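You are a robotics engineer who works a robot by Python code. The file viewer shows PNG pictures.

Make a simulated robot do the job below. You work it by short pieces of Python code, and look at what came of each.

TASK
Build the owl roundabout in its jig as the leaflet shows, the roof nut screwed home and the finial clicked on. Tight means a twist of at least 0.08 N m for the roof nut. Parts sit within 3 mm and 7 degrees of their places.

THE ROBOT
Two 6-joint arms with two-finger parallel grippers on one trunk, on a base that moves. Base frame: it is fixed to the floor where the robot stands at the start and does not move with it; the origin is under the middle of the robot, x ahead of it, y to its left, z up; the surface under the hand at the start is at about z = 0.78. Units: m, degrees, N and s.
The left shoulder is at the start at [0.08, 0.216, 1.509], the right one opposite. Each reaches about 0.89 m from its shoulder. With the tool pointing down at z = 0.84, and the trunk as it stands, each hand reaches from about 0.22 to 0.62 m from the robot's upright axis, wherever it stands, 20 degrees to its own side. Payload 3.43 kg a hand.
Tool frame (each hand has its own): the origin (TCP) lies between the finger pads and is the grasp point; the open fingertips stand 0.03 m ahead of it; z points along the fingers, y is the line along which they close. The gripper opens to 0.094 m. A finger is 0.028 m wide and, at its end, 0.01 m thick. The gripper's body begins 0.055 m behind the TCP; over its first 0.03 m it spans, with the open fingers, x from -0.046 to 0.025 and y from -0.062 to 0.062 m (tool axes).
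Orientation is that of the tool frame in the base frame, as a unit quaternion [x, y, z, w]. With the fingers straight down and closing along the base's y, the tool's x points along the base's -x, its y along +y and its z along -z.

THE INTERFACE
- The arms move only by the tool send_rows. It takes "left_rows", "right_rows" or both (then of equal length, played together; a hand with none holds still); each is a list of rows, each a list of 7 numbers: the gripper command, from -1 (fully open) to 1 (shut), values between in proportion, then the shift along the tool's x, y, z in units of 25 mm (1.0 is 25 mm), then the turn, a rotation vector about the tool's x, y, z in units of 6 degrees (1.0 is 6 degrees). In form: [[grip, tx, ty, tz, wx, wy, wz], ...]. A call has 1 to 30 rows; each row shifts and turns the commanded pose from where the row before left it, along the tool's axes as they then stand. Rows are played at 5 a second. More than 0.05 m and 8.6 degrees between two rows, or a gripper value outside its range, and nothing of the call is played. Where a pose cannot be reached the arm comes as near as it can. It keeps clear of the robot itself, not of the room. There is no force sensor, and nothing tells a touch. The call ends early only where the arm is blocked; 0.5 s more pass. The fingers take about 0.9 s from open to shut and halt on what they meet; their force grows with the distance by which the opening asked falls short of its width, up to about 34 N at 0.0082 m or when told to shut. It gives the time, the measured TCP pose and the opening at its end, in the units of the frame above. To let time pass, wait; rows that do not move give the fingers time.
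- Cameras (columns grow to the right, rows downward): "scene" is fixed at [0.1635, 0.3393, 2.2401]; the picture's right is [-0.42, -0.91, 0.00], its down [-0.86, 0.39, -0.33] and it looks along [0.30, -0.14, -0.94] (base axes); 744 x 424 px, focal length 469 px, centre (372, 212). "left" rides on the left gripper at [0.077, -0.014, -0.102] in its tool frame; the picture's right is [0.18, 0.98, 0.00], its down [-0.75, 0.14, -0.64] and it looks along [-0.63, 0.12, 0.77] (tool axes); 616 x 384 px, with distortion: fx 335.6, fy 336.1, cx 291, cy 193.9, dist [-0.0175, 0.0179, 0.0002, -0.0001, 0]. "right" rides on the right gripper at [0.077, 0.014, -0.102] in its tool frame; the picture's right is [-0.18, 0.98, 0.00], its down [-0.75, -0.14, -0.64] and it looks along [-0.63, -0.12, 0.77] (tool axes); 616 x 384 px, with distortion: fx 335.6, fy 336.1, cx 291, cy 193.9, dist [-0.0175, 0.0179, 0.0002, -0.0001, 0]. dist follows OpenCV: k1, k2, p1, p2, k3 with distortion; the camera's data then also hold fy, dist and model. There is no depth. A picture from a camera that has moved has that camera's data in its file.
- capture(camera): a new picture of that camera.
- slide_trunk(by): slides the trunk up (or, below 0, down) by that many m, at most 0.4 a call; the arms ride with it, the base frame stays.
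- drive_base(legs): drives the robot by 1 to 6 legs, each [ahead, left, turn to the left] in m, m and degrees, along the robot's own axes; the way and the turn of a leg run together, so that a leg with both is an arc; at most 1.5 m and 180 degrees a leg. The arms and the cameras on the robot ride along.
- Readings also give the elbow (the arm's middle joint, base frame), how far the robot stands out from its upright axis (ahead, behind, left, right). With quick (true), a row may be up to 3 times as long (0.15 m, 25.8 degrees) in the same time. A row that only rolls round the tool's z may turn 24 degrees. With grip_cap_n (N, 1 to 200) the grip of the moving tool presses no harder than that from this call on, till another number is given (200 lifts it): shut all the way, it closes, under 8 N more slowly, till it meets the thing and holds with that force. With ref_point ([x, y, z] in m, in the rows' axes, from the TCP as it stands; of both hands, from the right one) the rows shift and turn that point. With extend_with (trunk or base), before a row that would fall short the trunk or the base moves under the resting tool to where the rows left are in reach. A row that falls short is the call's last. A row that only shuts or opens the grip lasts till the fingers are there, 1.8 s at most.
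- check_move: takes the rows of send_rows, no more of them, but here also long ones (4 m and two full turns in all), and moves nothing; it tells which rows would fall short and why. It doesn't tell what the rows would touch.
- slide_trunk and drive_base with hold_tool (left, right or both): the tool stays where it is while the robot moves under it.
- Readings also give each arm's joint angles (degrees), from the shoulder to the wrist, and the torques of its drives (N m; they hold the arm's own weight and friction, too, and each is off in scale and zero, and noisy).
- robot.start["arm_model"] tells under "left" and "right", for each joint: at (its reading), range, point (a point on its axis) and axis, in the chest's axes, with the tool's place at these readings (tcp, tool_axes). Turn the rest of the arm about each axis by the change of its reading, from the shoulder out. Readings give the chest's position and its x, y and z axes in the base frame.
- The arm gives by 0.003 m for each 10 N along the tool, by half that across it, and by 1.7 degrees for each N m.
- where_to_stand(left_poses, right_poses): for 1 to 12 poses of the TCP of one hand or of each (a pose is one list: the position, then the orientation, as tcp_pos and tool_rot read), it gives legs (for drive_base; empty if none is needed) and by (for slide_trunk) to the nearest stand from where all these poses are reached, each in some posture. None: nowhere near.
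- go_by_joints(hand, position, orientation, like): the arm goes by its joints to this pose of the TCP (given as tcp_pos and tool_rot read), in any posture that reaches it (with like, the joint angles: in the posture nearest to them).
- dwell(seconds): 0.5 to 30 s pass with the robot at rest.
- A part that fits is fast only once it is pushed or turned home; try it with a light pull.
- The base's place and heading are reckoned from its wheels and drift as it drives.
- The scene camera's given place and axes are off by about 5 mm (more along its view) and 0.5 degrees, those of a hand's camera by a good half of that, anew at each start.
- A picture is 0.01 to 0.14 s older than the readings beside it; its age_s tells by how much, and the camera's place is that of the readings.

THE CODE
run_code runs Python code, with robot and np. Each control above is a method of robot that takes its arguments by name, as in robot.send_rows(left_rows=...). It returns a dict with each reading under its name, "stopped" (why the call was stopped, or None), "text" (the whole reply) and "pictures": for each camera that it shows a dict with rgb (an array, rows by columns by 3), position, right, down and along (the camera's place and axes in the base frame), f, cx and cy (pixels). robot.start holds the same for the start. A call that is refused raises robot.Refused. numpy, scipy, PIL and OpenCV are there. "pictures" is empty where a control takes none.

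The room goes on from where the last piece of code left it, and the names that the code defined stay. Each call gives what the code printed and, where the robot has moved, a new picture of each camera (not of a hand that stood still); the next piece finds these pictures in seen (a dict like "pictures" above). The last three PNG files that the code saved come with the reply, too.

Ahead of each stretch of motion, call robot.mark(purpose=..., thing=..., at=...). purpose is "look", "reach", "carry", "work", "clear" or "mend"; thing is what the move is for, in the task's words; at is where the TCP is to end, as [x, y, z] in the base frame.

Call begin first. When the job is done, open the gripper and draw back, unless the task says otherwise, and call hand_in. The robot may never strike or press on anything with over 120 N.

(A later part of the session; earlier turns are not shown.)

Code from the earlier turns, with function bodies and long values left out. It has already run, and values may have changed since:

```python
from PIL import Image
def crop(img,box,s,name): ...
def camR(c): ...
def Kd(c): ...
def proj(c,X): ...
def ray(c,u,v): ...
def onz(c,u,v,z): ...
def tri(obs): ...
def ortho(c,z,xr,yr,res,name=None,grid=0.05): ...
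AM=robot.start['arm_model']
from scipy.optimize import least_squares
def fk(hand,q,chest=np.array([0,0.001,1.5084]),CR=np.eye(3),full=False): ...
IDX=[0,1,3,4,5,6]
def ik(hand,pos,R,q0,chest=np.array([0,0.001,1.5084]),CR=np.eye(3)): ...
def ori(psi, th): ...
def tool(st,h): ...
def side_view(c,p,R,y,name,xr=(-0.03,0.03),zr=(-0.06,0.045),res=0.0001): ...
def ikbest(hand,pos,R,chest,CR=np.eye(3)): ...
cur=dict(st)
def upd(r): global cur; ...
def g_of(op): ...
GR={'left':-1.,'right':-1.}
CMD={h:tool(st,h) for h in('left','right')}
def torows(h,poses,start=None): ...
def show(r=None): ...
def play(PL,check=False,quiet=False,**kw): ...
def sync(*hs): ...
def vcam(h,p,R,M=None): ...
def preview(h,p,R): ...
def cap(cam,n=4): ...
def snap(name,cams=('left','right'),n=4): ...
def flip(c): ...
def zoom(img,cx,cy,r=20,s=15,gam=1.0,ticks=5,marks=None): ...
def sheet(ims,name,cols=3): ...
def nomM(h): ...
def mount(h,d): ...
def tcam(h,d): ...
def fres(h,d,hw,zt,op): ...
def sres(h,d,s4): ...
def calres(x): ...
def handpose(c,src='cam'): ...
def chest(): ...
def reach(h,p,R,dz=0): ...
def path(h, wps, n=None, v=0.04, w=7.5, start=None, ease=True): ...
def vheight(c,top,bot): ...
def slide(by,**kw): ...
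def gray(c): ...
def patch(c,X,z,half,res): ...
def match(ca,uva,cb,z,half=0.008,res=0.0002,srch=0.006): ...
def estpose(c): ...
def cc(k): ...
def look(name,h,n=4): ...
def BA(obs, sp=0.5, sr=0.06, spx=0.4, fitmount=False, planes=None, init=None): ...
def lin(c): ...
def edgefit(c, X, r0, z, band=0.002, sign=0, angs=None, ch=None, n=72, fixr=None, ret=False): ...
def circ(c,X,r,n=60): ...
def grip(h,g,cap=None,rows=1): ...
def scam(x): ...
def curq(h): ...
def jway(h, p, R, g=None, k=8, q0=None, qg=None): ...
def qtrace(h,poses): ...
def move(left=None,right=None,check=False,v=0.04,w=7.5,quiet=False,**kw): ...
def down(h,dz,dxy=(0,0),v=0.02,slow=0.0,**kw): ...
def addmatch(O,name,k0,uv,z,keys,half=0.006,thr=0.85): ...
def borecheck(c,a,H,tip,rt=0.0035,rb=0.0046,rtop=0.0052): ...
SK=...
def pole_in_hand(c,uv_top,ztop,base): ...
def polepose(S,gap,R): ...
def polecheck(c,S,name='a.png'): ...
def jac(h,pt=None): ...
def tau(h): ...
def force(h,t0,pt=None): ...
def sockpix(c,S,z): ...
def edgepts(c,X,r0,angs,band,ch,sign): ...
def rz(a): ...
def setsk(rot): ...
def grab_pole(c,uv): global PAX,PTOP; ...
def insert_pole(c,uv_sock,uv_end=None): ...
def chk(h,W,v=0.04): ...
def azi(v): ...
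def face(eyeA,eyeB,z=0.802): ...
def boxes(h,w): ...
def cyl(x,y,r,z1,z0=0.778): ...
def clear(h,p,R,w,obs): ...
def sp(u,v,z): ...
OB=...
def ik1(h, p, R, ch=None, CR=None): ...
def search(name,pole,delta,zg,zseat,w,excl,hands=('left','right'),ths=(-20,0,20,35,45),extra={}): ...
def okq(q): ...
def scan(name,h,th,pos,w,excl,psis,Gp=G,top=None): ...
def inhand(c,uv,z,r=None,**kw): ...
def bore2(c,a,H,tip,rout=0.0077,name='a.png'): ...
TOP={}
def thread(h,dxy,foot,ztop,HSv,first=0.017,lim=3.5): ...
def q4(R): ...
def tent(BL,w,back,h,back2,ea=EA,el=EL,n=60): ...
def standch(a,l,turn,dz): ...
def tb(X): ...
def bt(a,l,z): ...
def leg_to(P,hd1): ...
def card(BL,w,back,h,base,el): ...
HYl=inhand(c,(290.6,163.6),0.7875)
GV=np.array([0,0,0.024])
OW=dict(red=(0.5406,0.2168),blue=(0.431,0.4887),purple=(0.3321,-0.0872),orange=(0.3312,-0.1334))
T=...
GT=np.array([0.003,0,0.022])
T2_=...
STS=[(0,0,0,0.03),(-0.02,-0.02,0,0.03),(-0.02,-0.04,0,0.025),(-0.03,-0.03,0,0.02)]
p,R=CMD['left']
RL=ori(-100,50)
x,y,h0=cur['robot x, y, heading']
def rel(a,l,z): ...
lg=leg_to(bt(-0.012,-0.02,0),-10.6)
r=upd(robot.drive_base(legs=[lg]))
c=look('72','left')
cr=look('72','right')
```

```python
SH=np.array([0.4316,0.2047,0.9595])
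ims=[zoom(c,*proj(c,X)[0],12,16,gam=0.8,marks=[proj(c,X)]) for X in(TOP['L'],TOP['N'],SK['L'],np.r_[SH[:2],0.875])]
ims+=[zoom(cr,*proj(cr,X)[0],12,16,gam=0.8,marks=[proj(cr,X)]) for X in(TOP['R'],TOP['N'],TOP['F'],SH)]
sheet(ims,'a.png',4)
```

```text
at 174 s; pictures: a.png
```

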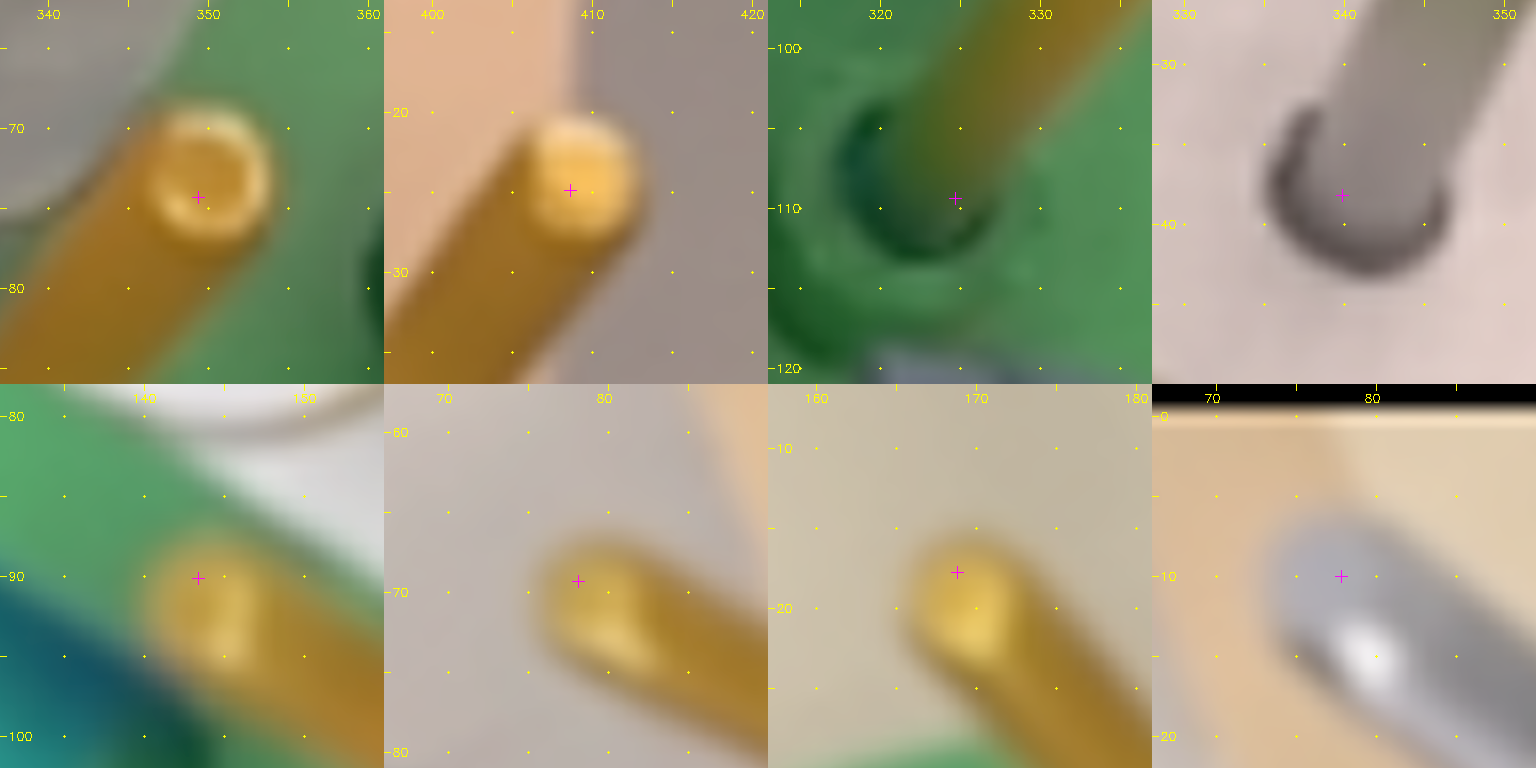

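```python
print('L',onz(c,350.2,72.8,0.909),'N',onz(c,409.4,24.0,0.909),onz(cr,78.8,70.8,0.909),'skL',onz(c,322.6,108,0.832),'drum',onz(c,340.9,37.7,0.875))
print('R',onz(cr,143.2,92,0.909),'F',onz(cr,168.8,19.6,0.909),'shaft',onz(cr,76.6,10.4,0.9595))
TOP['L']=onz(c,350.2,72.8,0.909);SK['L']=onz(c,322.6,108,0.832)
pf=np.r_[TOP['L'][:2],0.909+0.010+0.006]-RL@HYl
move(left=[(pf+[0.004,0.02,0.022],RL),(pf+[0,0,0.006],RL,1,0.015),(pf,RL,1,0.006)],quiet=True)
c=look('73','left')
a=c['p']+c['R']@HYl;print(a,TOP['L'])
bore2(c,a,0.010,TOP['L'],rout=0.0077)
```

```text
L [0.4379 0.2559 0.909 ] N [0.3862 0.213  0.909 ] [0.3867 0.2123 0.909 ] skL [0.4392 0.2498 0.832 ] drum [0.4306 0.2042 0.875 ]
R [0.4226 0.1595 0.909 ] F [0.4761 0.1956 0.909 ] shaft [0.4307 0.2051 0.9595]
73L est-cmd mm [ 0.2  2.1 -1.1] cam/tcp/fk [array([ 0. , -1.6, -0.2]), array([-0.1,  0.5, -0.3]), array([0. , 1.1, 0.6])]
[0.438  0.2579 0.9239] [0.4379 0.2559 0.909 ]
axis at tip height px [[286.4248 171.0539]]
at 176 s; pictures: scene, left, a.png
```

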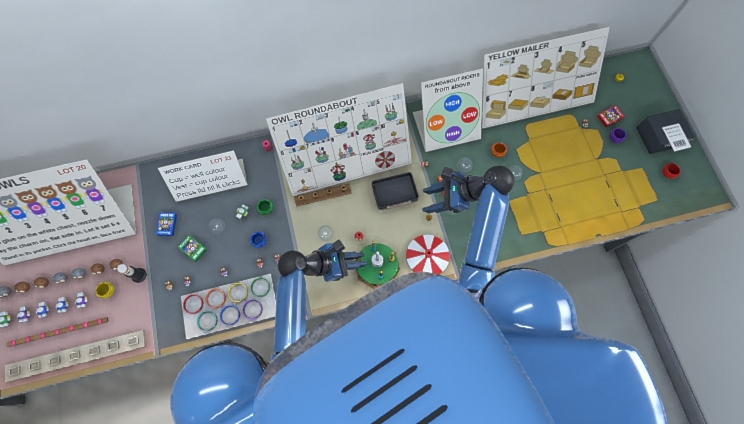

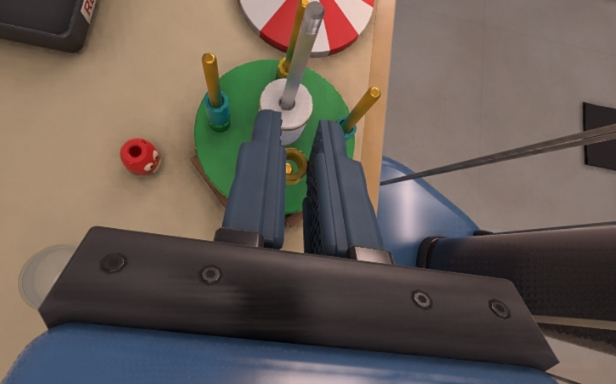

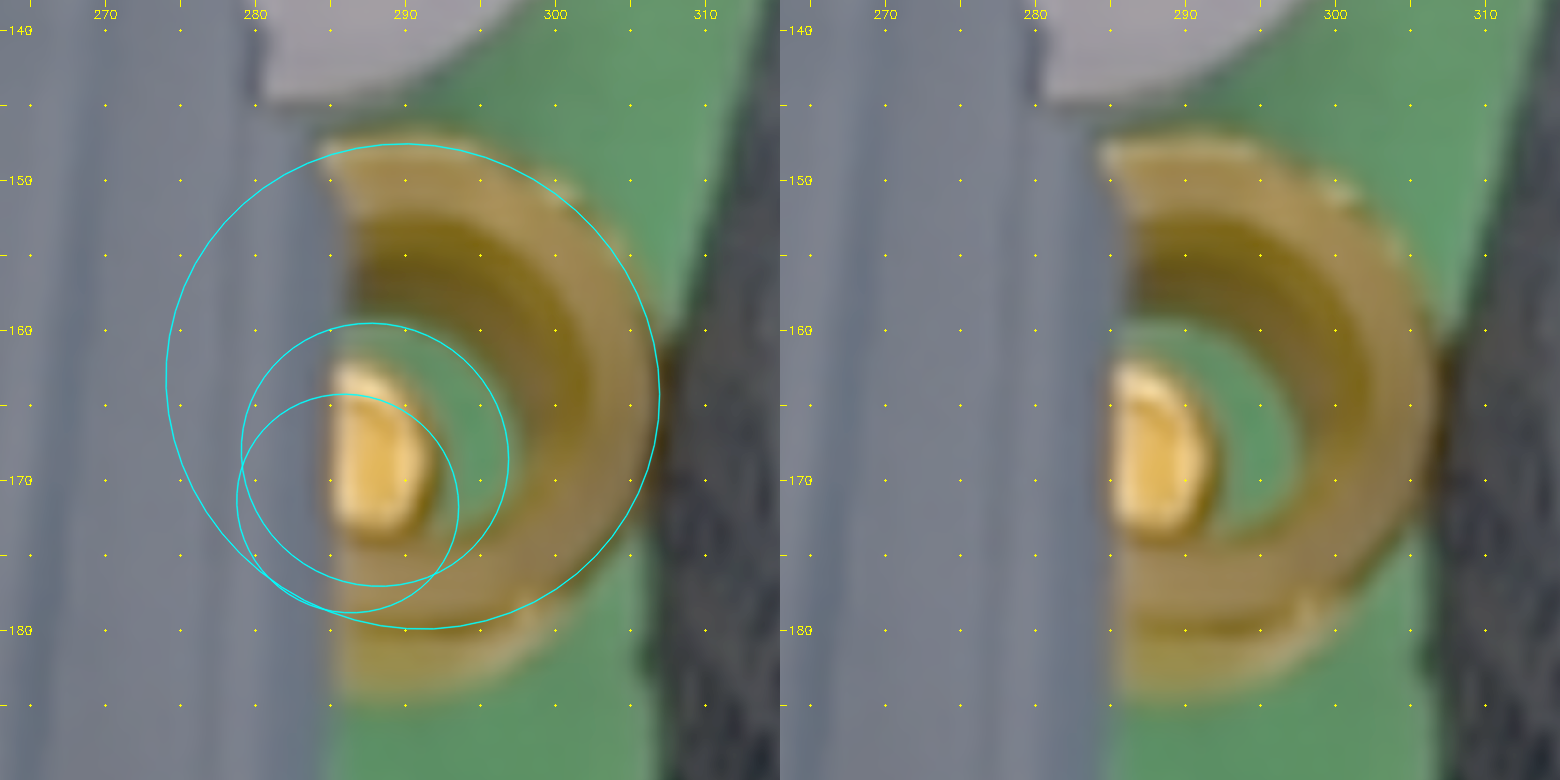

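```python
X=onz(c,285.7,169.0,0.909);d=(X-a)[:2];print(X,d)
p,R=CMD['left'];t0=tau('left')
move(left=[(p+np.r_[d,-0.002],R,1,0.002),(p+np.r_[d,-0.019],R,1,0.005)],quiet=True)
c=look('74','left')
a=c['p']+c['R']@HYl;print(a,force('left',t0,a))
bore2(c,a,0.010,TOP['L'],rout=0.0077)
```

```text
[0.4384 0.2568 0.909 ] [ 0.0003 -0.0011]
74L est-cmd mm [-0.9 -0.6  1. ] cam/tcp/fk [array([ 0.2, -0.8, -0.2]), array([-0.3, -1. ,  0.6]), array([ 0.2,  1.7, -0.3])]
[0.4375 0.2562 0.906 ] ('hand pushes with', array([-0.1, -0.4, -0.2]), 'z only', np.float64(-0.0))
axis at tip height px [[291.5439 161.9182]]
at 178 s; pictures: scene, left, a.png
```

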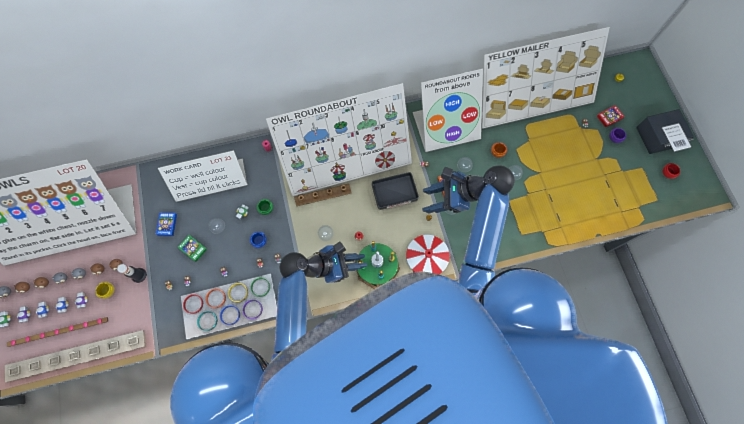

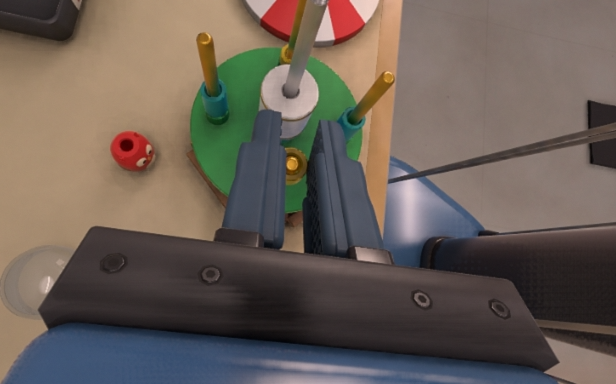

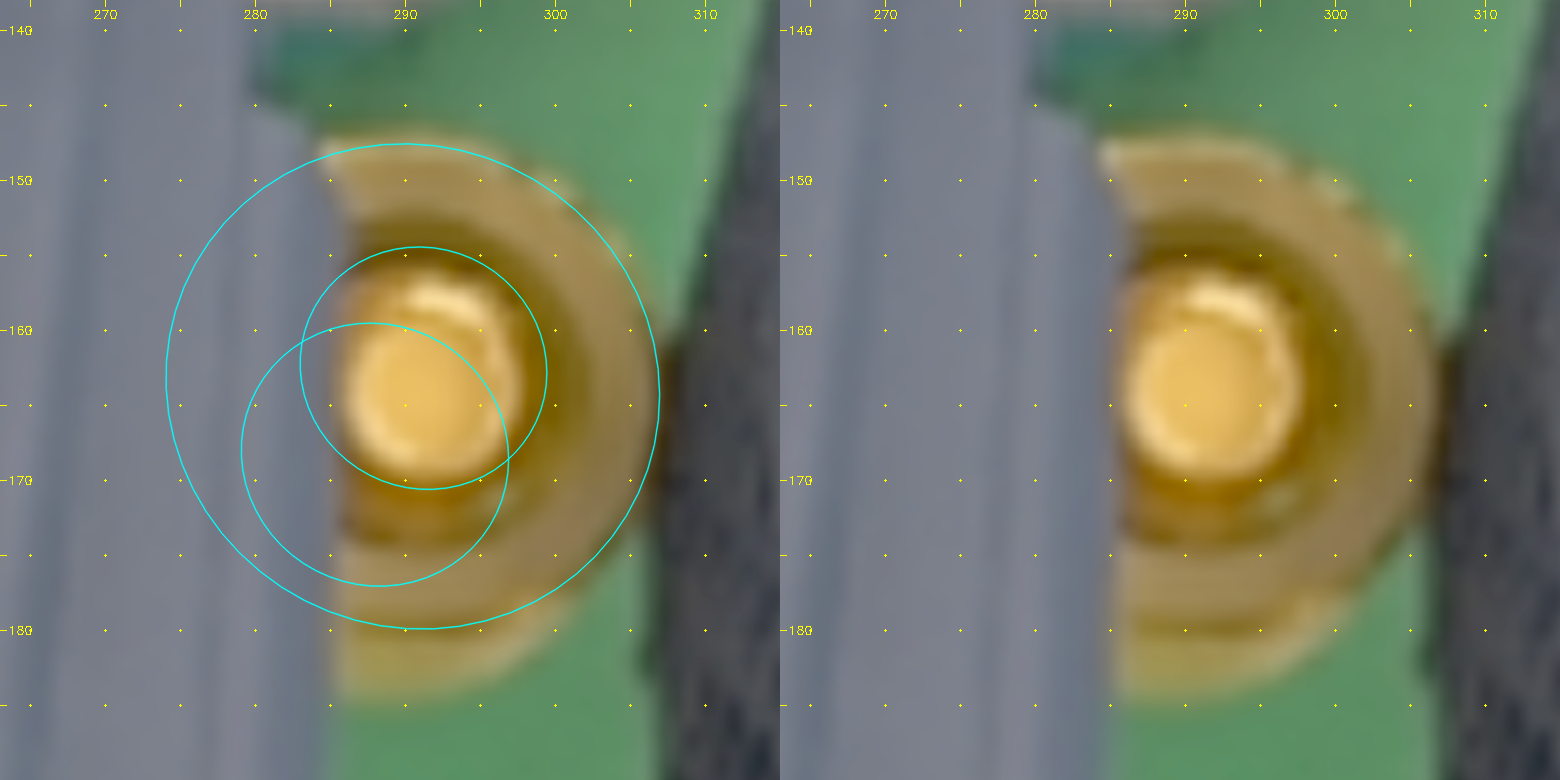

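```python
p,R=CMD['left']
pe=np.array([0.4387,0.2515,0.848])-R@HYl
move(left=[(pe,R)],v=0.016,quiet=True)
c=look('75','left');a=c['p']+c['R']@HYl;f=force('left',t0,a);print(a,f)
Image.fromarray(c['rgb'][40:280,150:430]).resize((840,720),Image.BICUBIC).save('b.png')
if abs(f[3])<3:
    p,R=CMD['left']
    robot.mark(purpose='clear',thing='yellow spacer',at=list(p+[0.008,0.04,0.10]))
    grip('left',g_of(0.026))
    move(left=[(p+[0.001,0.008,0.025],R,GR['left'],0.02),(p+[0.008,0.04,0.10],R,GR['left'],0.035)],quiet=True)
    c=look('76','left')
    Image.fromarray(c['rgb']).resize((1232,768),Image.BICUBIC).save('a.png')
```

```text
75L est-cmd mm [-0.4 -0.3 -2.3] cam/tcp/fk [array([ 0.2, -1.3,  0. ]), array([-0.5,  0.4, -0.6]), array([0.3, 0.9, 0.6])]
[0.4384 0.2513 0.8456] ('hand pushes with', array([ 0. ,  0.1, -0.2]), 'z only', np.float64(-0.3))
left tcp [0.4406 0.2672 0.8691] err mm [-0.4  2.  -0.7] deg [0.09 0.02 0.09] open 0.0262 q [-14.4, -7.5, 0.0, 83.5, 52.1, -69.3, 88.7] tau [1.13, 5.77, -0.92, 6.37, 0.97, -0.17, -0.09]
right tcp [0.4835 0.0079 1.0409] err mm [-0.8  1.1  0.8] deg [ 0.02  0.02 -0.05] open 0.0452 q [27.8, 4.4, 0.0, 105.0, 46.0, -111.1, 96.4] tau [-1.21, 9.62, -0.41, 6.71, 0.82, 0.1, -0.13]
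t 180.3 stopped None chest [0.0887, 0.351, 1.478] base [0.0913, 0.3481, -11.1]
76L est-cmd mm [0.2 1.1 4.4] cam/tcp/fk [array([ 0.1, -1.4,  0.1]), array([-0.6,  0.1,  0.2]), array([ 0.5,  1.2, -0.2])]
at 182 s; pictures: scene, left, b.png, a.png
```

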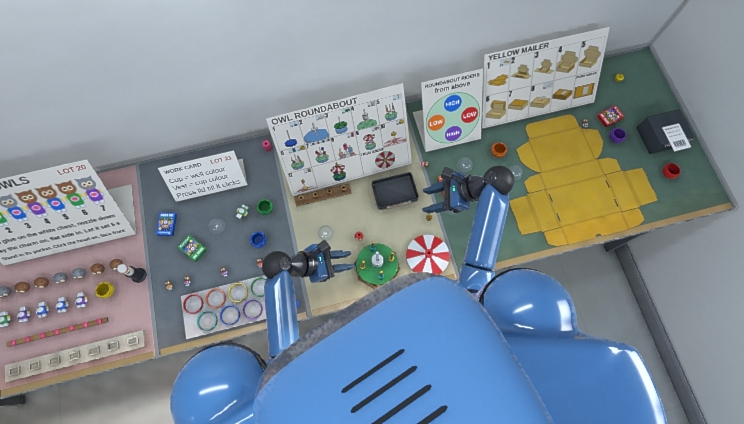

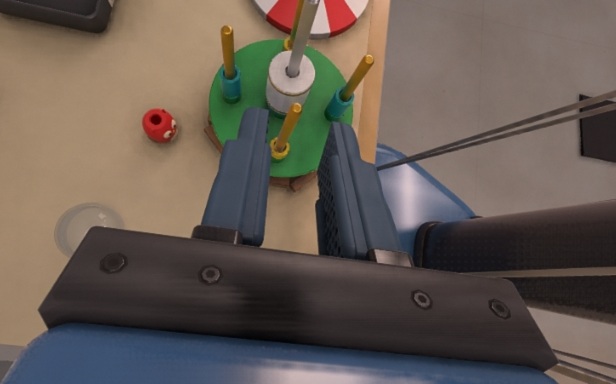

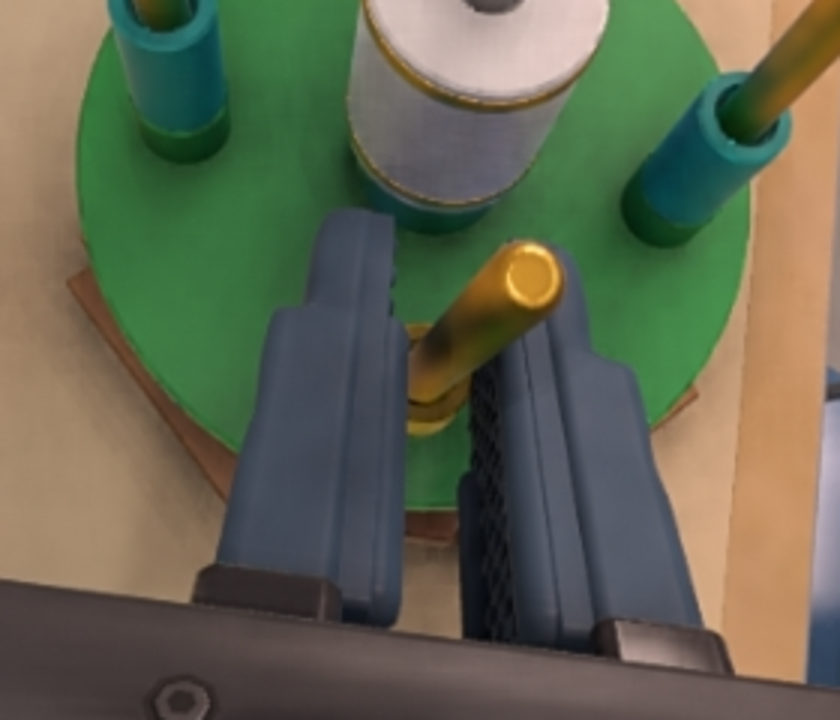

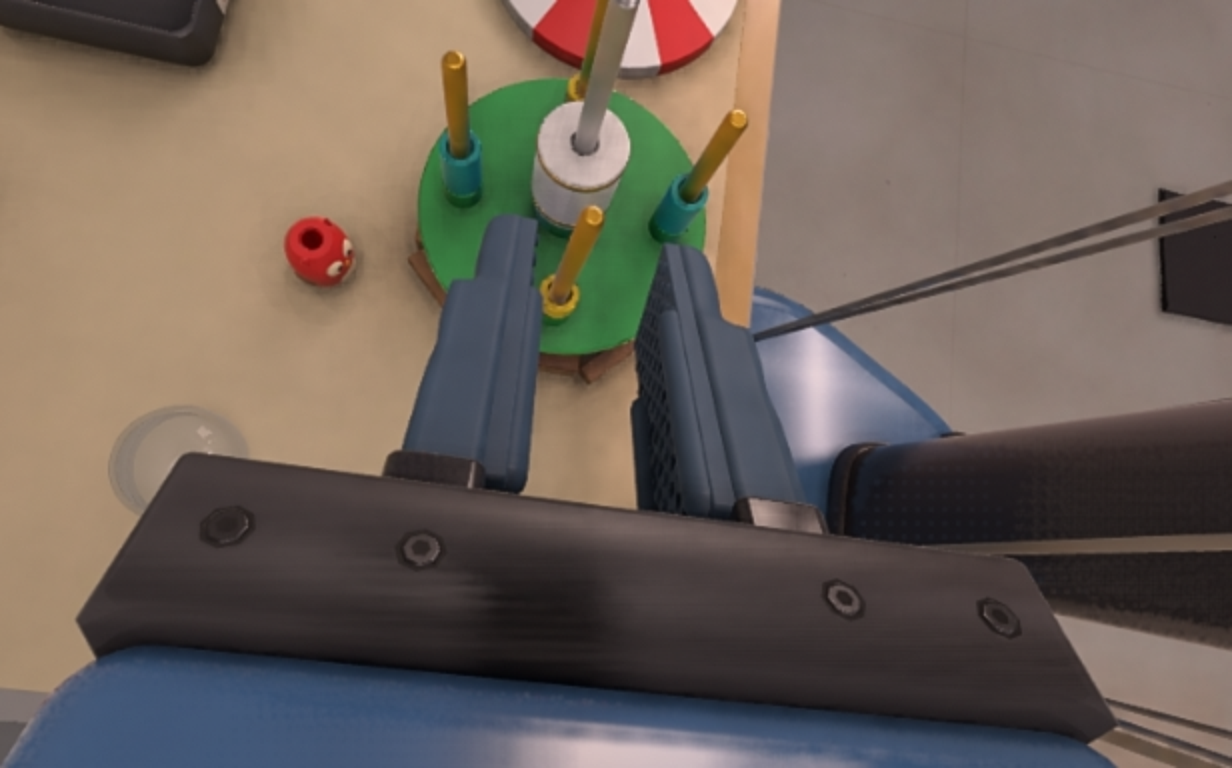

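```python
c76=c
def owlview(c,X,az,r=30,s=10,zt=0.8126):
    X=np.r_[X[:2],zt];d=lambda a:np.array([np.cos(np.radians(a)),np.sin(np.radians(a)),0])
    u=proj(c,X-[0,0,0.012])[0]
    m=[circ(c,X,0.0048),proj(c,np.array([X-[0,0,0.0145]+0.015*d(az),X+0.0095*d(az+90)-[0,0,0.001],X+0.0095*d(az-90)-[0,0,0.001]]))]
    return zoom(c,*u,r,s,gam=0.75,marks=m)
ims=[]
for k in('50L','57L','58L','60R','74L','76L'):
    ck=cc(k);ims.append(owlview(ck,np.array(OW['red']),150))
sheet(ims,'a.png',3)
```

```text
at 182 s; pictures: a.png
```

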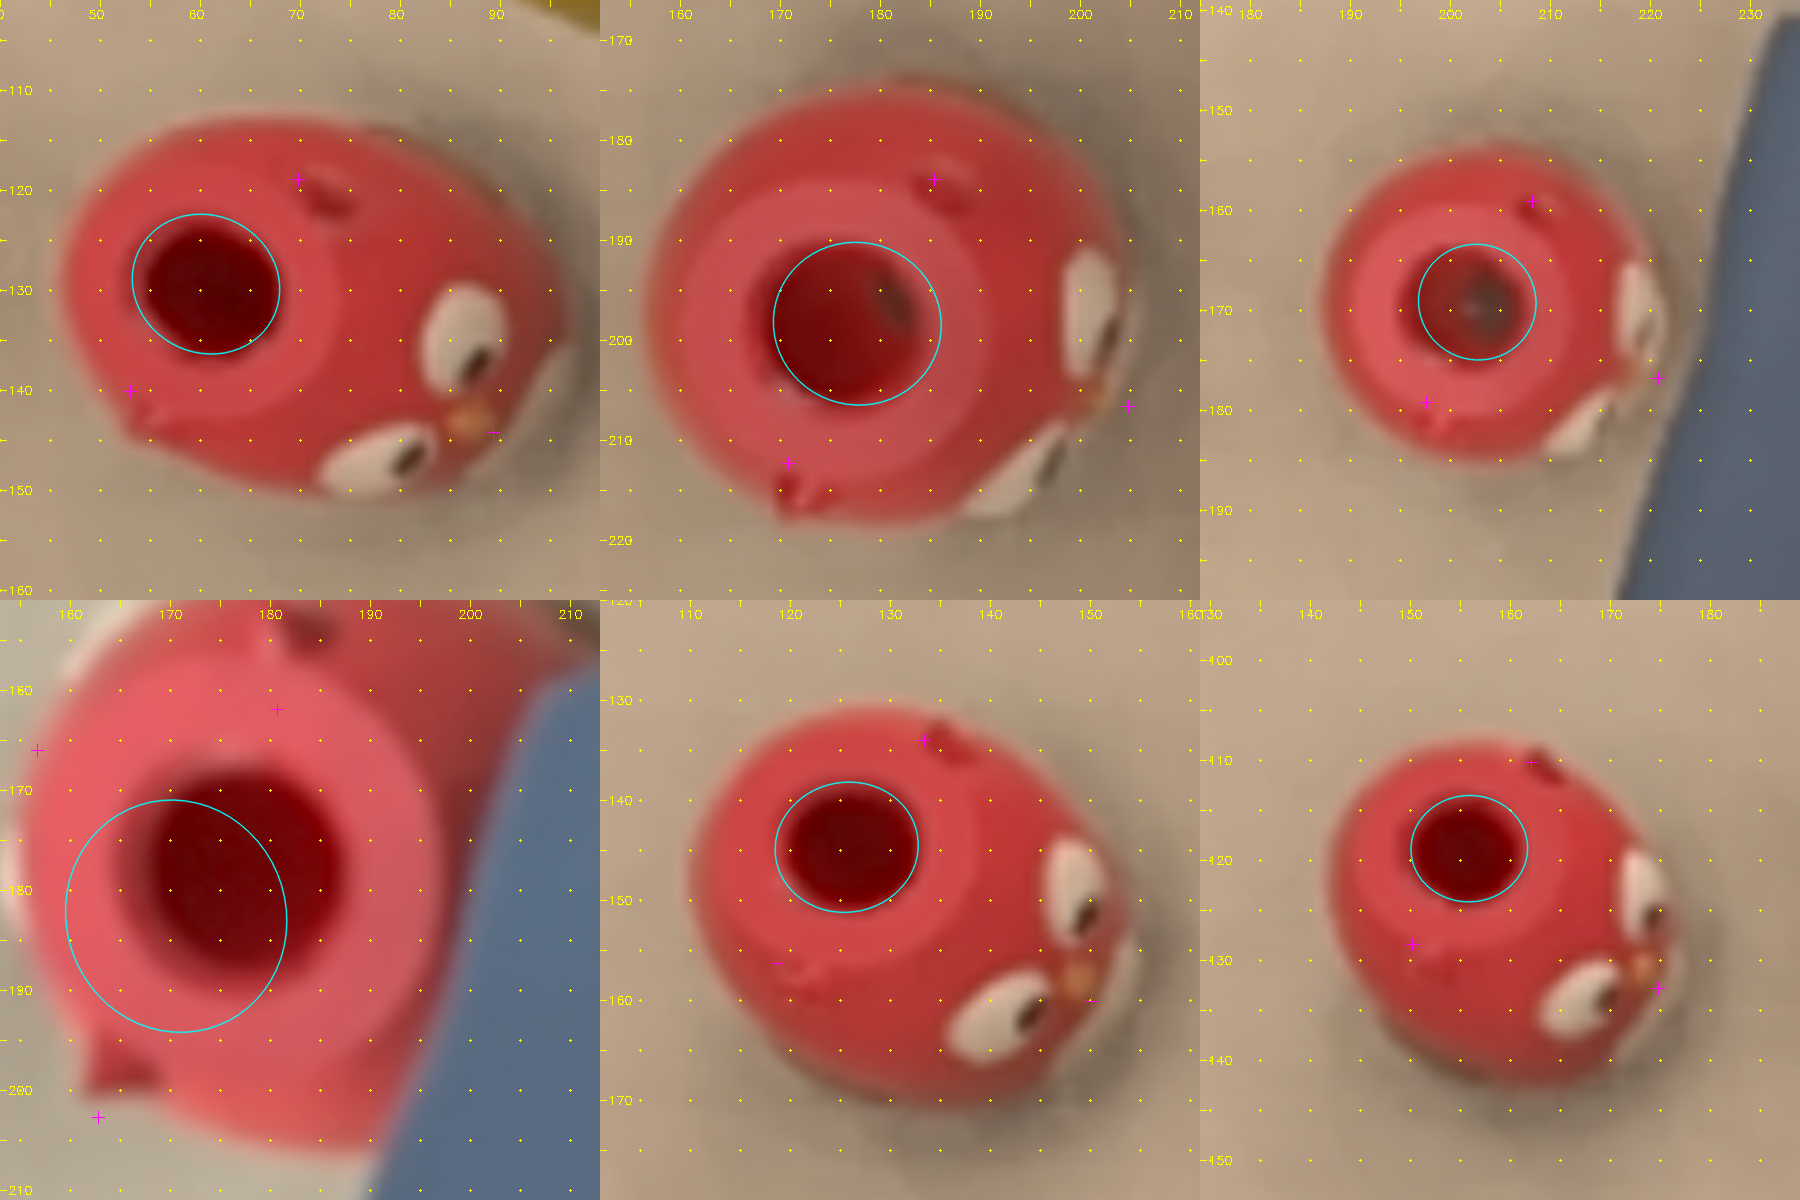

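```python
V=[('50L',(61.0,129.9),(87,143)),('57L',(175.8,198.3),(201.7,205.5)),('58L',(201.6,170),(218.5,176.8)),('74L',(125.7,144.9),(148.7,157.8)),('76L',(155.5,119.1),(173.3,130.7))]
def fbeak(x):
    out=[]
    for k,t,b in V:
        ck=cc(k);X=onz(ck,*t,0.8126)+[x[0]*np.cos(x[1]),x[0]*np.sin(x[1]),-x[2]];out+=list(proj(ck,X)[0]-b)
    return np.array(out)
s=least_squares(fbeak,[0.014,2.6,0.014],x_scale=[.001,.1,.001]);print(s.x[0],np.degrees(s.x[1]),s.x[2],s.fun.round(1))
BK=(s.x[0],s.x[2])
print([onz(cc(k),*t,0.8126) for k,t,b in V])
ims=[zoom(c76,*proj(c76,X)[0],12,16,gam=0.8,marks=[proj(c76,X)]) for X in(TOP['L'],TOP['N'],TOP['F'],np.r_[SH[:2],0.875])]
sheet(ims,'a.png',4)
```

```text
0.014184905819553928 152.96065793267292 0.011224462933339353 [ 0.1 -0.  -0.2  0.2  0.4 -0.2 -0.2 -0.   0.   0.1]
[array([0.5403, 0.2171, 0.8126]), array([0.5417, 0.2167, 0.8126]), array([0.5415, 0.2175, 0.8126]), array([0.5406, 0.217 , 0.8126]), array([0.5409, 0.2171, 0.8126])]
at 182 s; pictures: a.png
```

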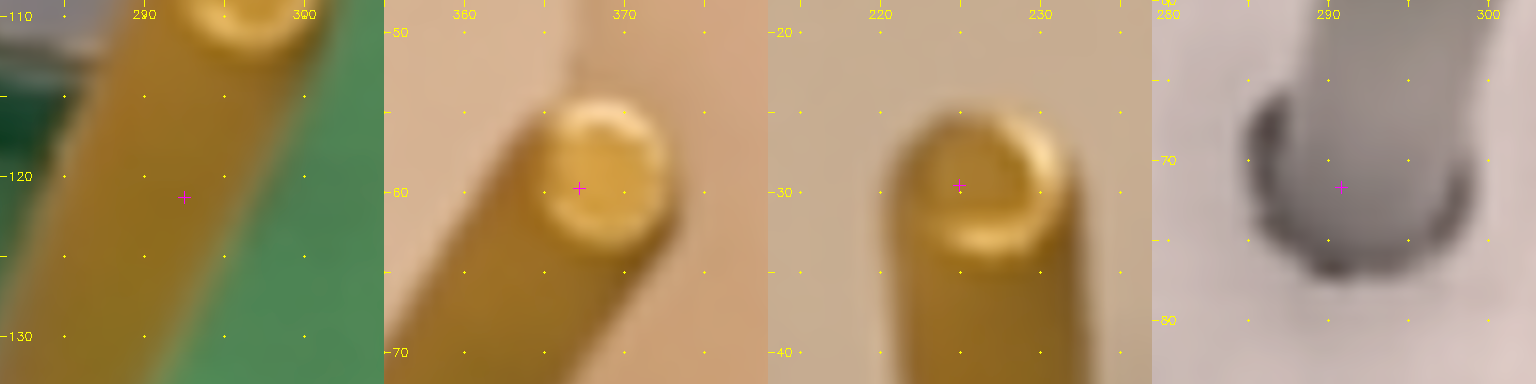

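```python
OW['red']=(0.5408,0.2170)
SH=np.array([0.4307,0.2045,0.9595])
TOP['L']=onz(c76,296.3,107,0.909);TOP['N']=onz(c76,368.8,58.8,0.909);TOP['F']=onz(c76,226.9,29.3,0.909);TOP['R']=np.array([0.4226,0.1595,0.909]);print(TOP)
for k in('teal1','teal2','yel1'): OB.pop(k,None)
GV=np.array([0,0,0.023])
Rp=ori(355,0);pgr=np.r_[OW['red'],0.794]-Rp@GV
WL=jway('left',np.array([0.555,0.25,0.935]),Rp,g=g_of(0.042),k=10,qg=[-30,15,0,85,0,-100,-145])+[(pgr+[0.004,0,0.055],Rp,g_of(0.042),0.02)]
Rq=ori(95,-10);GT=np.array([0.001,0,0.023]);pgp=np.r_[OW['purple'],0.794]-Rq@GT
WR=jway('right',pgp+[0,0,0.06],Rq,g=g_of(0.042),k=4,qg=[22,-14,0,100,-10,-80,58])
for h,W in(('left',WL),('right',WR)):
    for p,R,g in path(h,W,w=11)[::2]: print(h,p.round(3),clear(h,p,R,0.042,OB))
move(left=WL,right=WR,w=11,check=True)
```

```text
{'F': array([0.4758, 0.1967, 0.909 ]), 'R': array([0.4226, 0.1595, 0.909 ]), 'L': array([0.4351, 0.2467, 0.909 ]), 'N': array([0.3858, 0.2131, 0.909 ])}
left [0.451 0.306 0.971] (53, 'poleL')
left [0.459 0.304 0.96 ] (44, 'poleL')
left [0.467 0.301 0.95 ] (40, 'poleL')
left [0.476 0.297 0.942] (31, 'poleL')
left [0.484 0.294 0.935] (23, 'poleL')
left [0.493 0.29  0.93 ] (20, 'poleL')
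left [0.502 0.286 0.926] (27, 'poleL')
left [0.511 0.281 0.923] (35, 'poleL')
left [0.52  0.276 0.923] (40, 'poleL')
left [0.529 0.27  0.924] (51, 'poleL')
left [0.538 0.264 0.926] (66, 'poleL')
left [0.547 0.257 0.93 ] (62, 'poleF')
left [0.555 0.249 0.933] (57, 'poleF')
left [0.549 0.231 0.898] (46, 'poleF')
left [0.545 0.217 0.872] (23, 'poleF')
right [0.478 0.001 1.024] (154, 'poleR')
right [ 0.445 -0.024  0.963] (106, 'roof')
right [ 0.398 -0.052  0.914] (73, 'purple')
right [ 0.345 -0.078  0.883] (38, 'purple')
29 rows: every row is in reach
left [0.451 0.306 0.971] [ -7. -11.   0. 106.  49. -88.  94.] 0.0
left [0.455 0.305 0.966] [ -8. -10.   0. 105.  47. -88.  83.] 0.0
left [0.459 0.304 0.96 ] [ -9.  -9.   0. 104.  44. -88.  73.] 0.0
left [0.463 0.302 0.955] [-10.  -8.   0. 103.  43. -89.  63.] 0.0
left [0.467 0.301 0.95 ] [-11.  -7.   0. 102.  40. -89.  54.] 0.0
left [0.471 0.299 0.946] [-11.  -5.   0. 101.  38. -90.  44.] 0.0
left [0.476 0.297 0.942] [-12.  -4.   0. 100.  36. -90.  34.] 0.0
left [0.48  0.296 0.938] [-13.  -3.   0.  99.  34. -90.  24.] 0.0
left [0.484 0.294 0.935] [-14.  -2.   0.  97.  32. -91.  14.] 0.0
left [0.489 0.292 0.932] [-15.  -1.   0.  96.  30. -91.   4.] 0.0
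left [0.493 0.29  0.93 ] [-16.   0.   0.  95.  28. -92.  -6.] 0.0
left [0.497 0.288 0.928] [-17.   1.   0.  94.  26. -92. -16.] 0.0
left [0.502 0.286 0.926] [-18.   3.   0.  93.  24. -92. -26.] 0.0
left [0.506 0.284 0.925] [-19.   4.   0.  92.  22. -93. -36.] 0.0
left [0.511 0.281 0.923] [-20.   5.   0.  91.  20. -93. -46.] 0.0
left [0.516 0.279 0.923] [-21.   6.   0.  90.  18. -93. -56.] 0.0
left [0.52  0.276 0.923] [-22.   7.   0.  89.  16. -94. -66.] 0.0
left [0.525 0.273 0.923] [-23.   8.   0.  88.  14. -94. -76.] 0.0
left [0.529 0.27  0.924] [-24.   9.   0.  87.  12. -95. -86.] 0.0
left [0.534 0.267 0.924] [-25.  11.   0.  86.  10. -95. -95.] 0.0
left [0.538 0.264 0.926] [ -26.   12.    0.   85.    8.  -95. -105.] 0.0
left [0.543 0.261 0.928] [ -27.   13.    0.   83.    6.  -96. -115.] 0.0
left [0.547 0.257 0.93 ] [ -28.   14.    0.   82.    4.  -96. -125.] 0.0
left [0.551 0.253 0.933] [ -29.   15.    0.   81.    2.  -96. -135.] 0.0
left [0.555 0.249 0.933] [ -30.   16.    0.   80.    0.  -96. -144.] 0.0
left [0.552 0.24  0.916] [ -31.   17.    0.   76.    0.  -93. -143.] 0.0
left [0.549 0.231 0.898] [ -32.   18.    0.   71.    0.  -89. -142.] 0.0
left [0.546 0.222 0.881] [ -33.   19.    0.   66.    0.  -85. -141.] 0.0
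left [0.545 0.217 0.872] [ -33.   20.    0.   63.    0.  -83. -141.] 0.0
right [0.483 0.005 1.036] [  28.    4.    0.  105.   45. -111.   95.] 0.0
right [0.479 0.002 1.028] [  28.    4.    0.  105.   43. -110.   93.] 0.0
right [ 0.476 -0.     1.02 ] [  28.    3.    0.  105.   41. -109.   91.] 0.0
right [ 0.472 -0.003  1.012] [  28.    2.    0.  105.   39. -108.   89.] 0.0
right [ 0.469 -0.006  1.004] [  28.    2.    0.  105.   37. -107.   88.] 0.0
right [ 0.466 -0.009  0.995] [  28.    1.    0.  105.   35. -106.   86.] 0.0
right [ 0.462 -0.012  0.987] [  28.    0.    0.  105.   33. -104.   84.] 0.0
right [ 0.458 -0.015  0.98 ] [  28.   -1.    0.  105.   31. -104.   82.] 0.0
right [ 0.453 -0.019  0.973] [  28.   -1.    0.  105.   29. -103.   80.] 0.0
right [ 0.447 -0.022  0.966] [  28.   -2.    0.  105.   27. -102.   78.] 0.0
right [ 0.442 -0.026  0.959] [  28.   -2.    0.  105.   26. -101.   77.] 0.0
right [ 0.437 -0.029  0.952] [  28.   -3.    0.  105.   24. -100.   75.] 0.0
right [ 0.432 -0.033  0.946] [ 28.  -4.   0. 104.  22. -99.  73.] 0.0
right [ 0.427 -0.036  0.939] [ 28.  -4.   0. 104.  20. -97.  71.] 0.0
right [ 0.421 -0.04   0.933] [ 28.  -5.   0. 104.  18. -96.  69.] 0.0
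right [ 0.414 -0.043  0.927] [ 29.  -6.   0. 104.  16. -96.  67.] 0.0
right [ 0.408 -0.047  0.922] [ 29.  -6.   0. 104.  14. -95.  65.] 0.0
right [ 0.401 -0.051  0.917] [ 29.  -7.   0. 104.  12. -94.  64.] 0.0
right [ 0.394 -0.054  0.911] [ 29.  -8.   0. 104.  10. -93.  62.] 0.0
right [ 0.388 -0.058  0.906] [ 29.  -8.   0. 104.   8. -91.  60.] 0.0
right [ 0.381 -0.061  0.9  ] [ 29.  -9.   0. 104.   6. -90.  58.] 0.0
right [ 0.375 -0.065  0.897] [ 29. -10.   0. 104.   4. -89.  56.] 0.0
right [ 0.368 -0.068  0.894] [ 29. -10.   0. 104.   3. -88.  54.] 0.0
right [ 0.361 -0.071  0.891] [ 29. -11.   0. 104.   1. -88.  53.] 0.0
right [ 0.355 -0.074  0.888] [ 29. -12.   0. 104.  -1. -87.  51.] 0.0
right [ 0.348 -0.077  0.885] [ 29. -12.   0. 104.  -3. -86.  49.] 0.0
right [ 0.342 -0.08   0.882] [ 29. -13.   0. 104.  -4. -85.  48.] 0.0
right [ 0.335 -0.083  0.878] [ 29. -13.   0. 104.  -6. -83.  46.] 0.0
right [ 0.332 -0.084  0.877] [ 29. -14.   0. 103.  -7. -83.  45.] 0.0
at 182 s; pictures: scene
```

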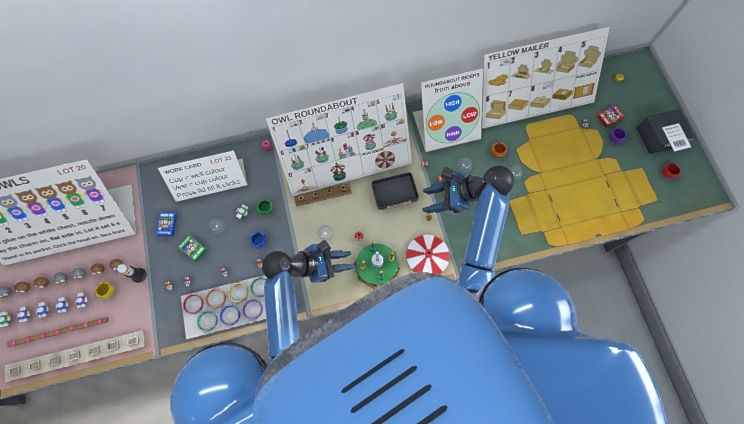

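```python
WL=[(w[0]+np.array([0.008,0.02,0.018])*np.sin(np.pi*min(i+1,10)/10),)+tuple(w[1:]) for i,w in enumerate(WL)]
robot.mark(purpose='reach',thing='red owl',at=list(pgr))
move(left=WL,right=WR,w=11,quick=True)
c=look('77','left');cr=look('77','right')
sheet([owlview(c,np.array(OW['red']),153,r=40,s=8),owlview(cr,np.array(OW['purple']),97,r=40,s=8),owlview(cr,np.array(OW['orange']),168,r=40,s=8)],'a.png',3)
```

```text
left tcp [0.5441 0.2166 0.8705] err mm [-0.7 -0.4 -1.5] deg [ 0.    0.   -0.04] open 0.0421 q [-33.2, 20.0, 0.0, 63.1, 0.0, -83.2, -140.6] tau [0.98, 16.37, -0.8, 6.56, -0.07, -0.26, -0.12]
right tcp [ 0.3315 -0.0828  0.8772] err mm [-0.3  1.4  0.4] deg [-0.06 -0.22 -0.02] open 0.0426 q [28.7, -14.2, 0.0, 103.9, -7.1, -82.4, 45.6] tau [-1.71, 3.77, -0.69, 6.85, -0.13, 0.08, -0.06]
t 188.1 stopped None chest [0.0886, 0.3509, 1.478] base [0.0913, 0.348, -11.1]
77L est-cmd mm [-0.6  0.3 -1.3] cam/tcp/fk [array([ 0.4, -0.5,  0.6]), array([-0.1, -0.7, -0.2]), array([-0.3,  1.3, -0.3])]
77R est-cmd mm [-0.4  1.9  0.5] cam/tcp/fk [array([-0. , -0.1,  0.3]), array([ 0.1, -0.5, -0.2]), array([-0. ,  0.6, -0.1])]
at 188 s; pictures: scene, right, left, a.png
```

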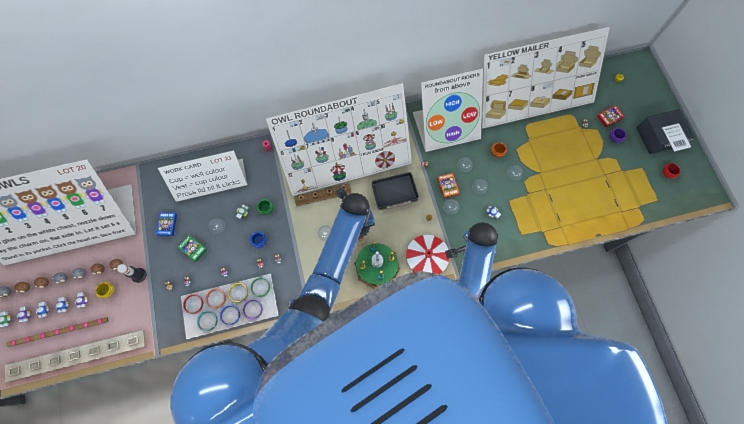

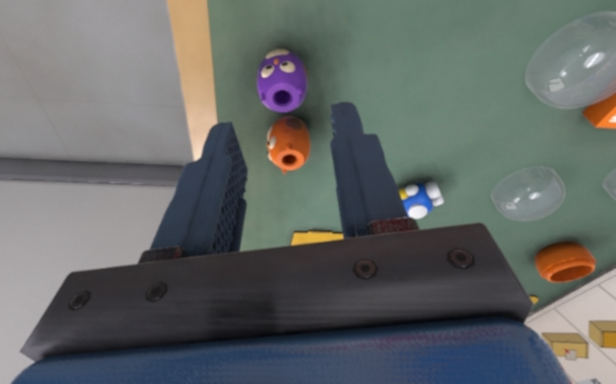

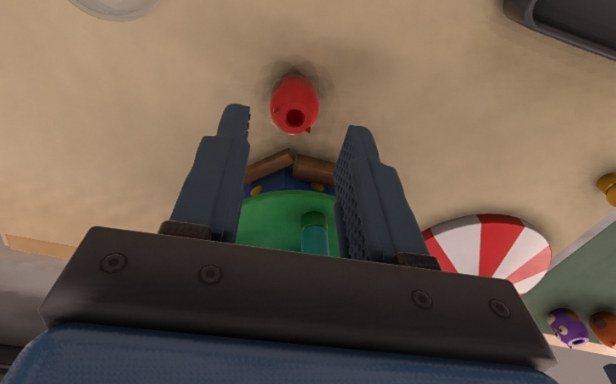

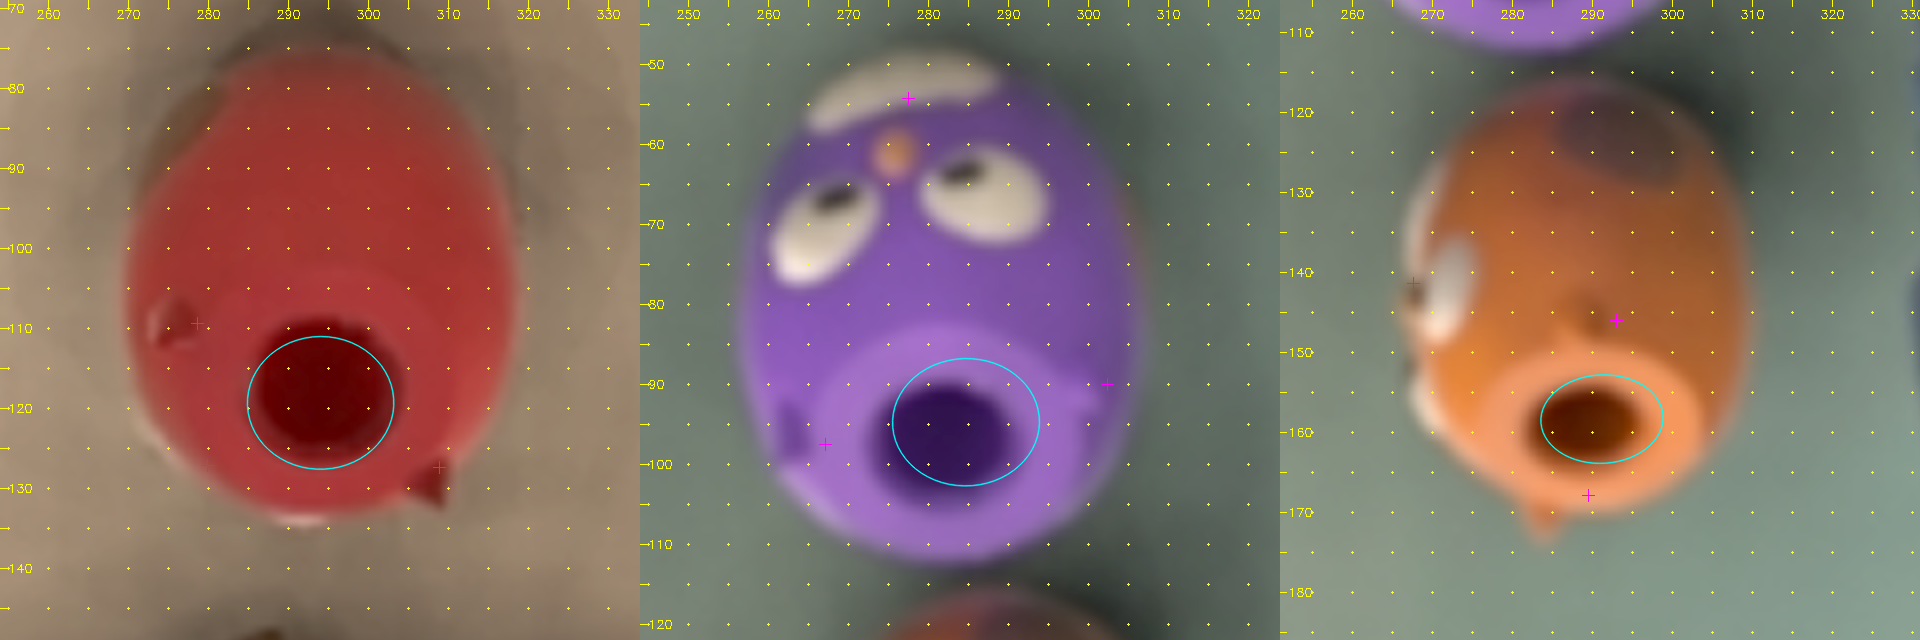

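```python
c77r=cr
Xr=onz(c,294.8,118.2,0.8126);print(Xr)
def facing(c,top,beak,zt=0.8126):
    X=onz(c,*top,zt)
    f=lambda a:proj(c,X+[BK[0]*np.cos(a[0]),BK[0]*np.sin(a[0]),-BK[1]])[0]-beak
    s=min((least_squares(f,[a0]) for a0 in(0,2,4)),key=lambda s:s.cost);return X,np.degrees(s.x[0])%360,s.fun.round(1)
print('purple',facing(cr,(282.2,97.3),(275.8,61.2)),'orange',onz(cr,289.3,159.5,0.8126))
pgr=np.r_[(Xr[:2]+OW['red'])/2,0.794]-Rp@GV
move(left=[(pgr+[0,0,0.03],Rp,GR['left'],0.015),(pgr,Rp,GR['left'],0.011)],quiet=True)
c=look('78','left');print(c['p'])
sheet([owlview(c,pgr,153,r=50,s=8)],'a.png',1)
```

```text
[0.5416 0.2167 0.8126]
purple (array([ 0.3306, -0.0885,  0.8126]), np.float64(96.07002622517278), array([0.1, 0.4])) orange [ 0.3299 -0.1342  0.8126]
78L est-cmd mm [-0.2 -0.3 -1.8] cam/tcp/fk [array([ 0.3, -1.1, -0.5]), array([-1.7, -0.3,  0.4]), array([1.4, 1.4, 0.1])]
[0.541  0.2165 0.8152]
at 190 s; pictures: scene, left, a.png
```

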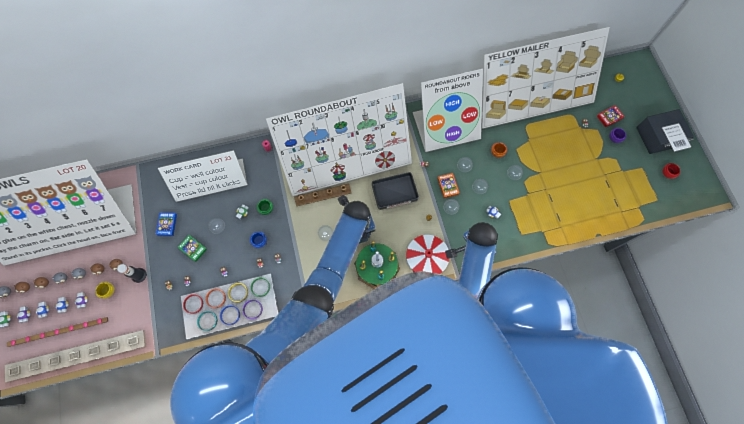

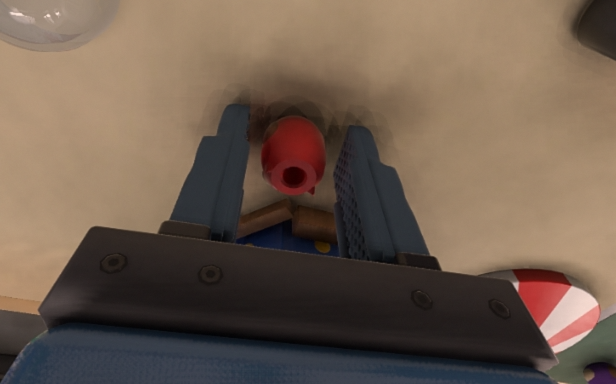

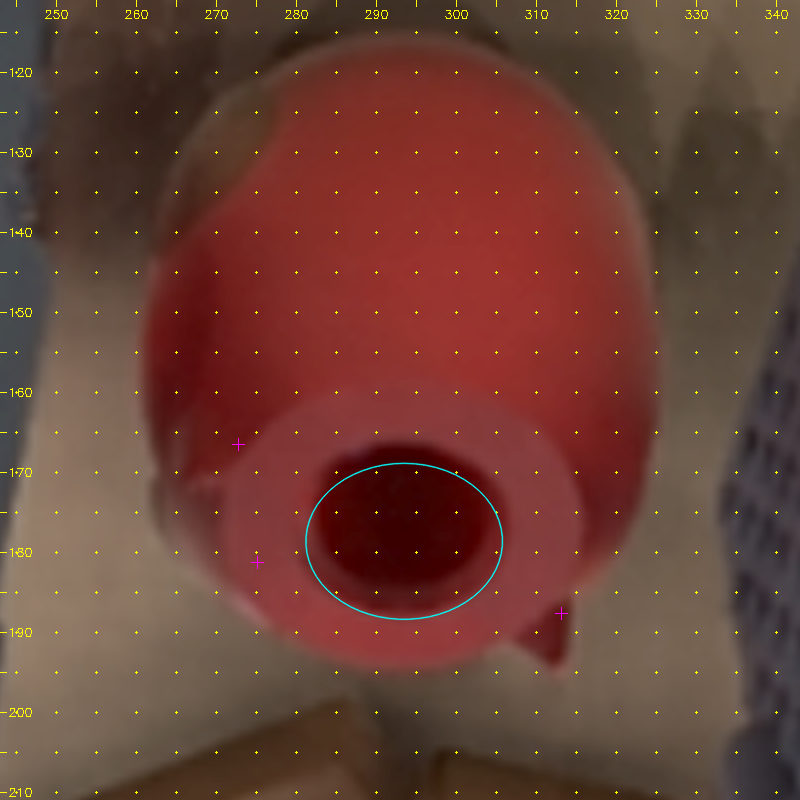

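```python
c78=c
grip('left',1,cap=10)
c=look('79','left');print(c['p'])
sheet([owlview(c78,onz(c78,293.3,176.5,0.8126),153,r=50,s=8),owlview(c,onz(c78,293.3,176.5,0.8126),153,r=50,s=8)],'a.png',2)
```

```text
left tcp [0.5425 0.2157 0.8154] err mm [ 1.5 -0.8  0.2] deg [-0.05 -0.   -0.08] open 0.0275 q [-33.4, 24.2, 0.0, 46.1, 0.0, -70.4, -140.3] tau [1.08, 15.95, -0.81, 5.64, -0.13, -0.16, -0.2]
right tcp [ 0.3314 -0.0827  0.8771] err mm [-0.  -0.4 -0.3] deg [ 0.06 -0.03 -0.01] open 0.0426 q [28.7, -14.2, 0.0, 103.9, -7.1, -82.5, 45.7] tau [-1.16, 4.4, -0.5, 6.86, -0.13, 0.17, -0.12]
t 191.3 stopped None chest [0.0886, 0.3508, 1.478] base [0.0913, 0.348, -11.1]
79L est-cmd mm [1.4 0.2 0.6] cam/tcp/fk [array([-0.1, -0.2,  0.2]), array([ 0.2, -1. , -0.4]), array([-0. ,  1.2,  0.1])]
[0.5423 0.2167 0.8158]
at 191 s; pictures: scene, left, a.png
```

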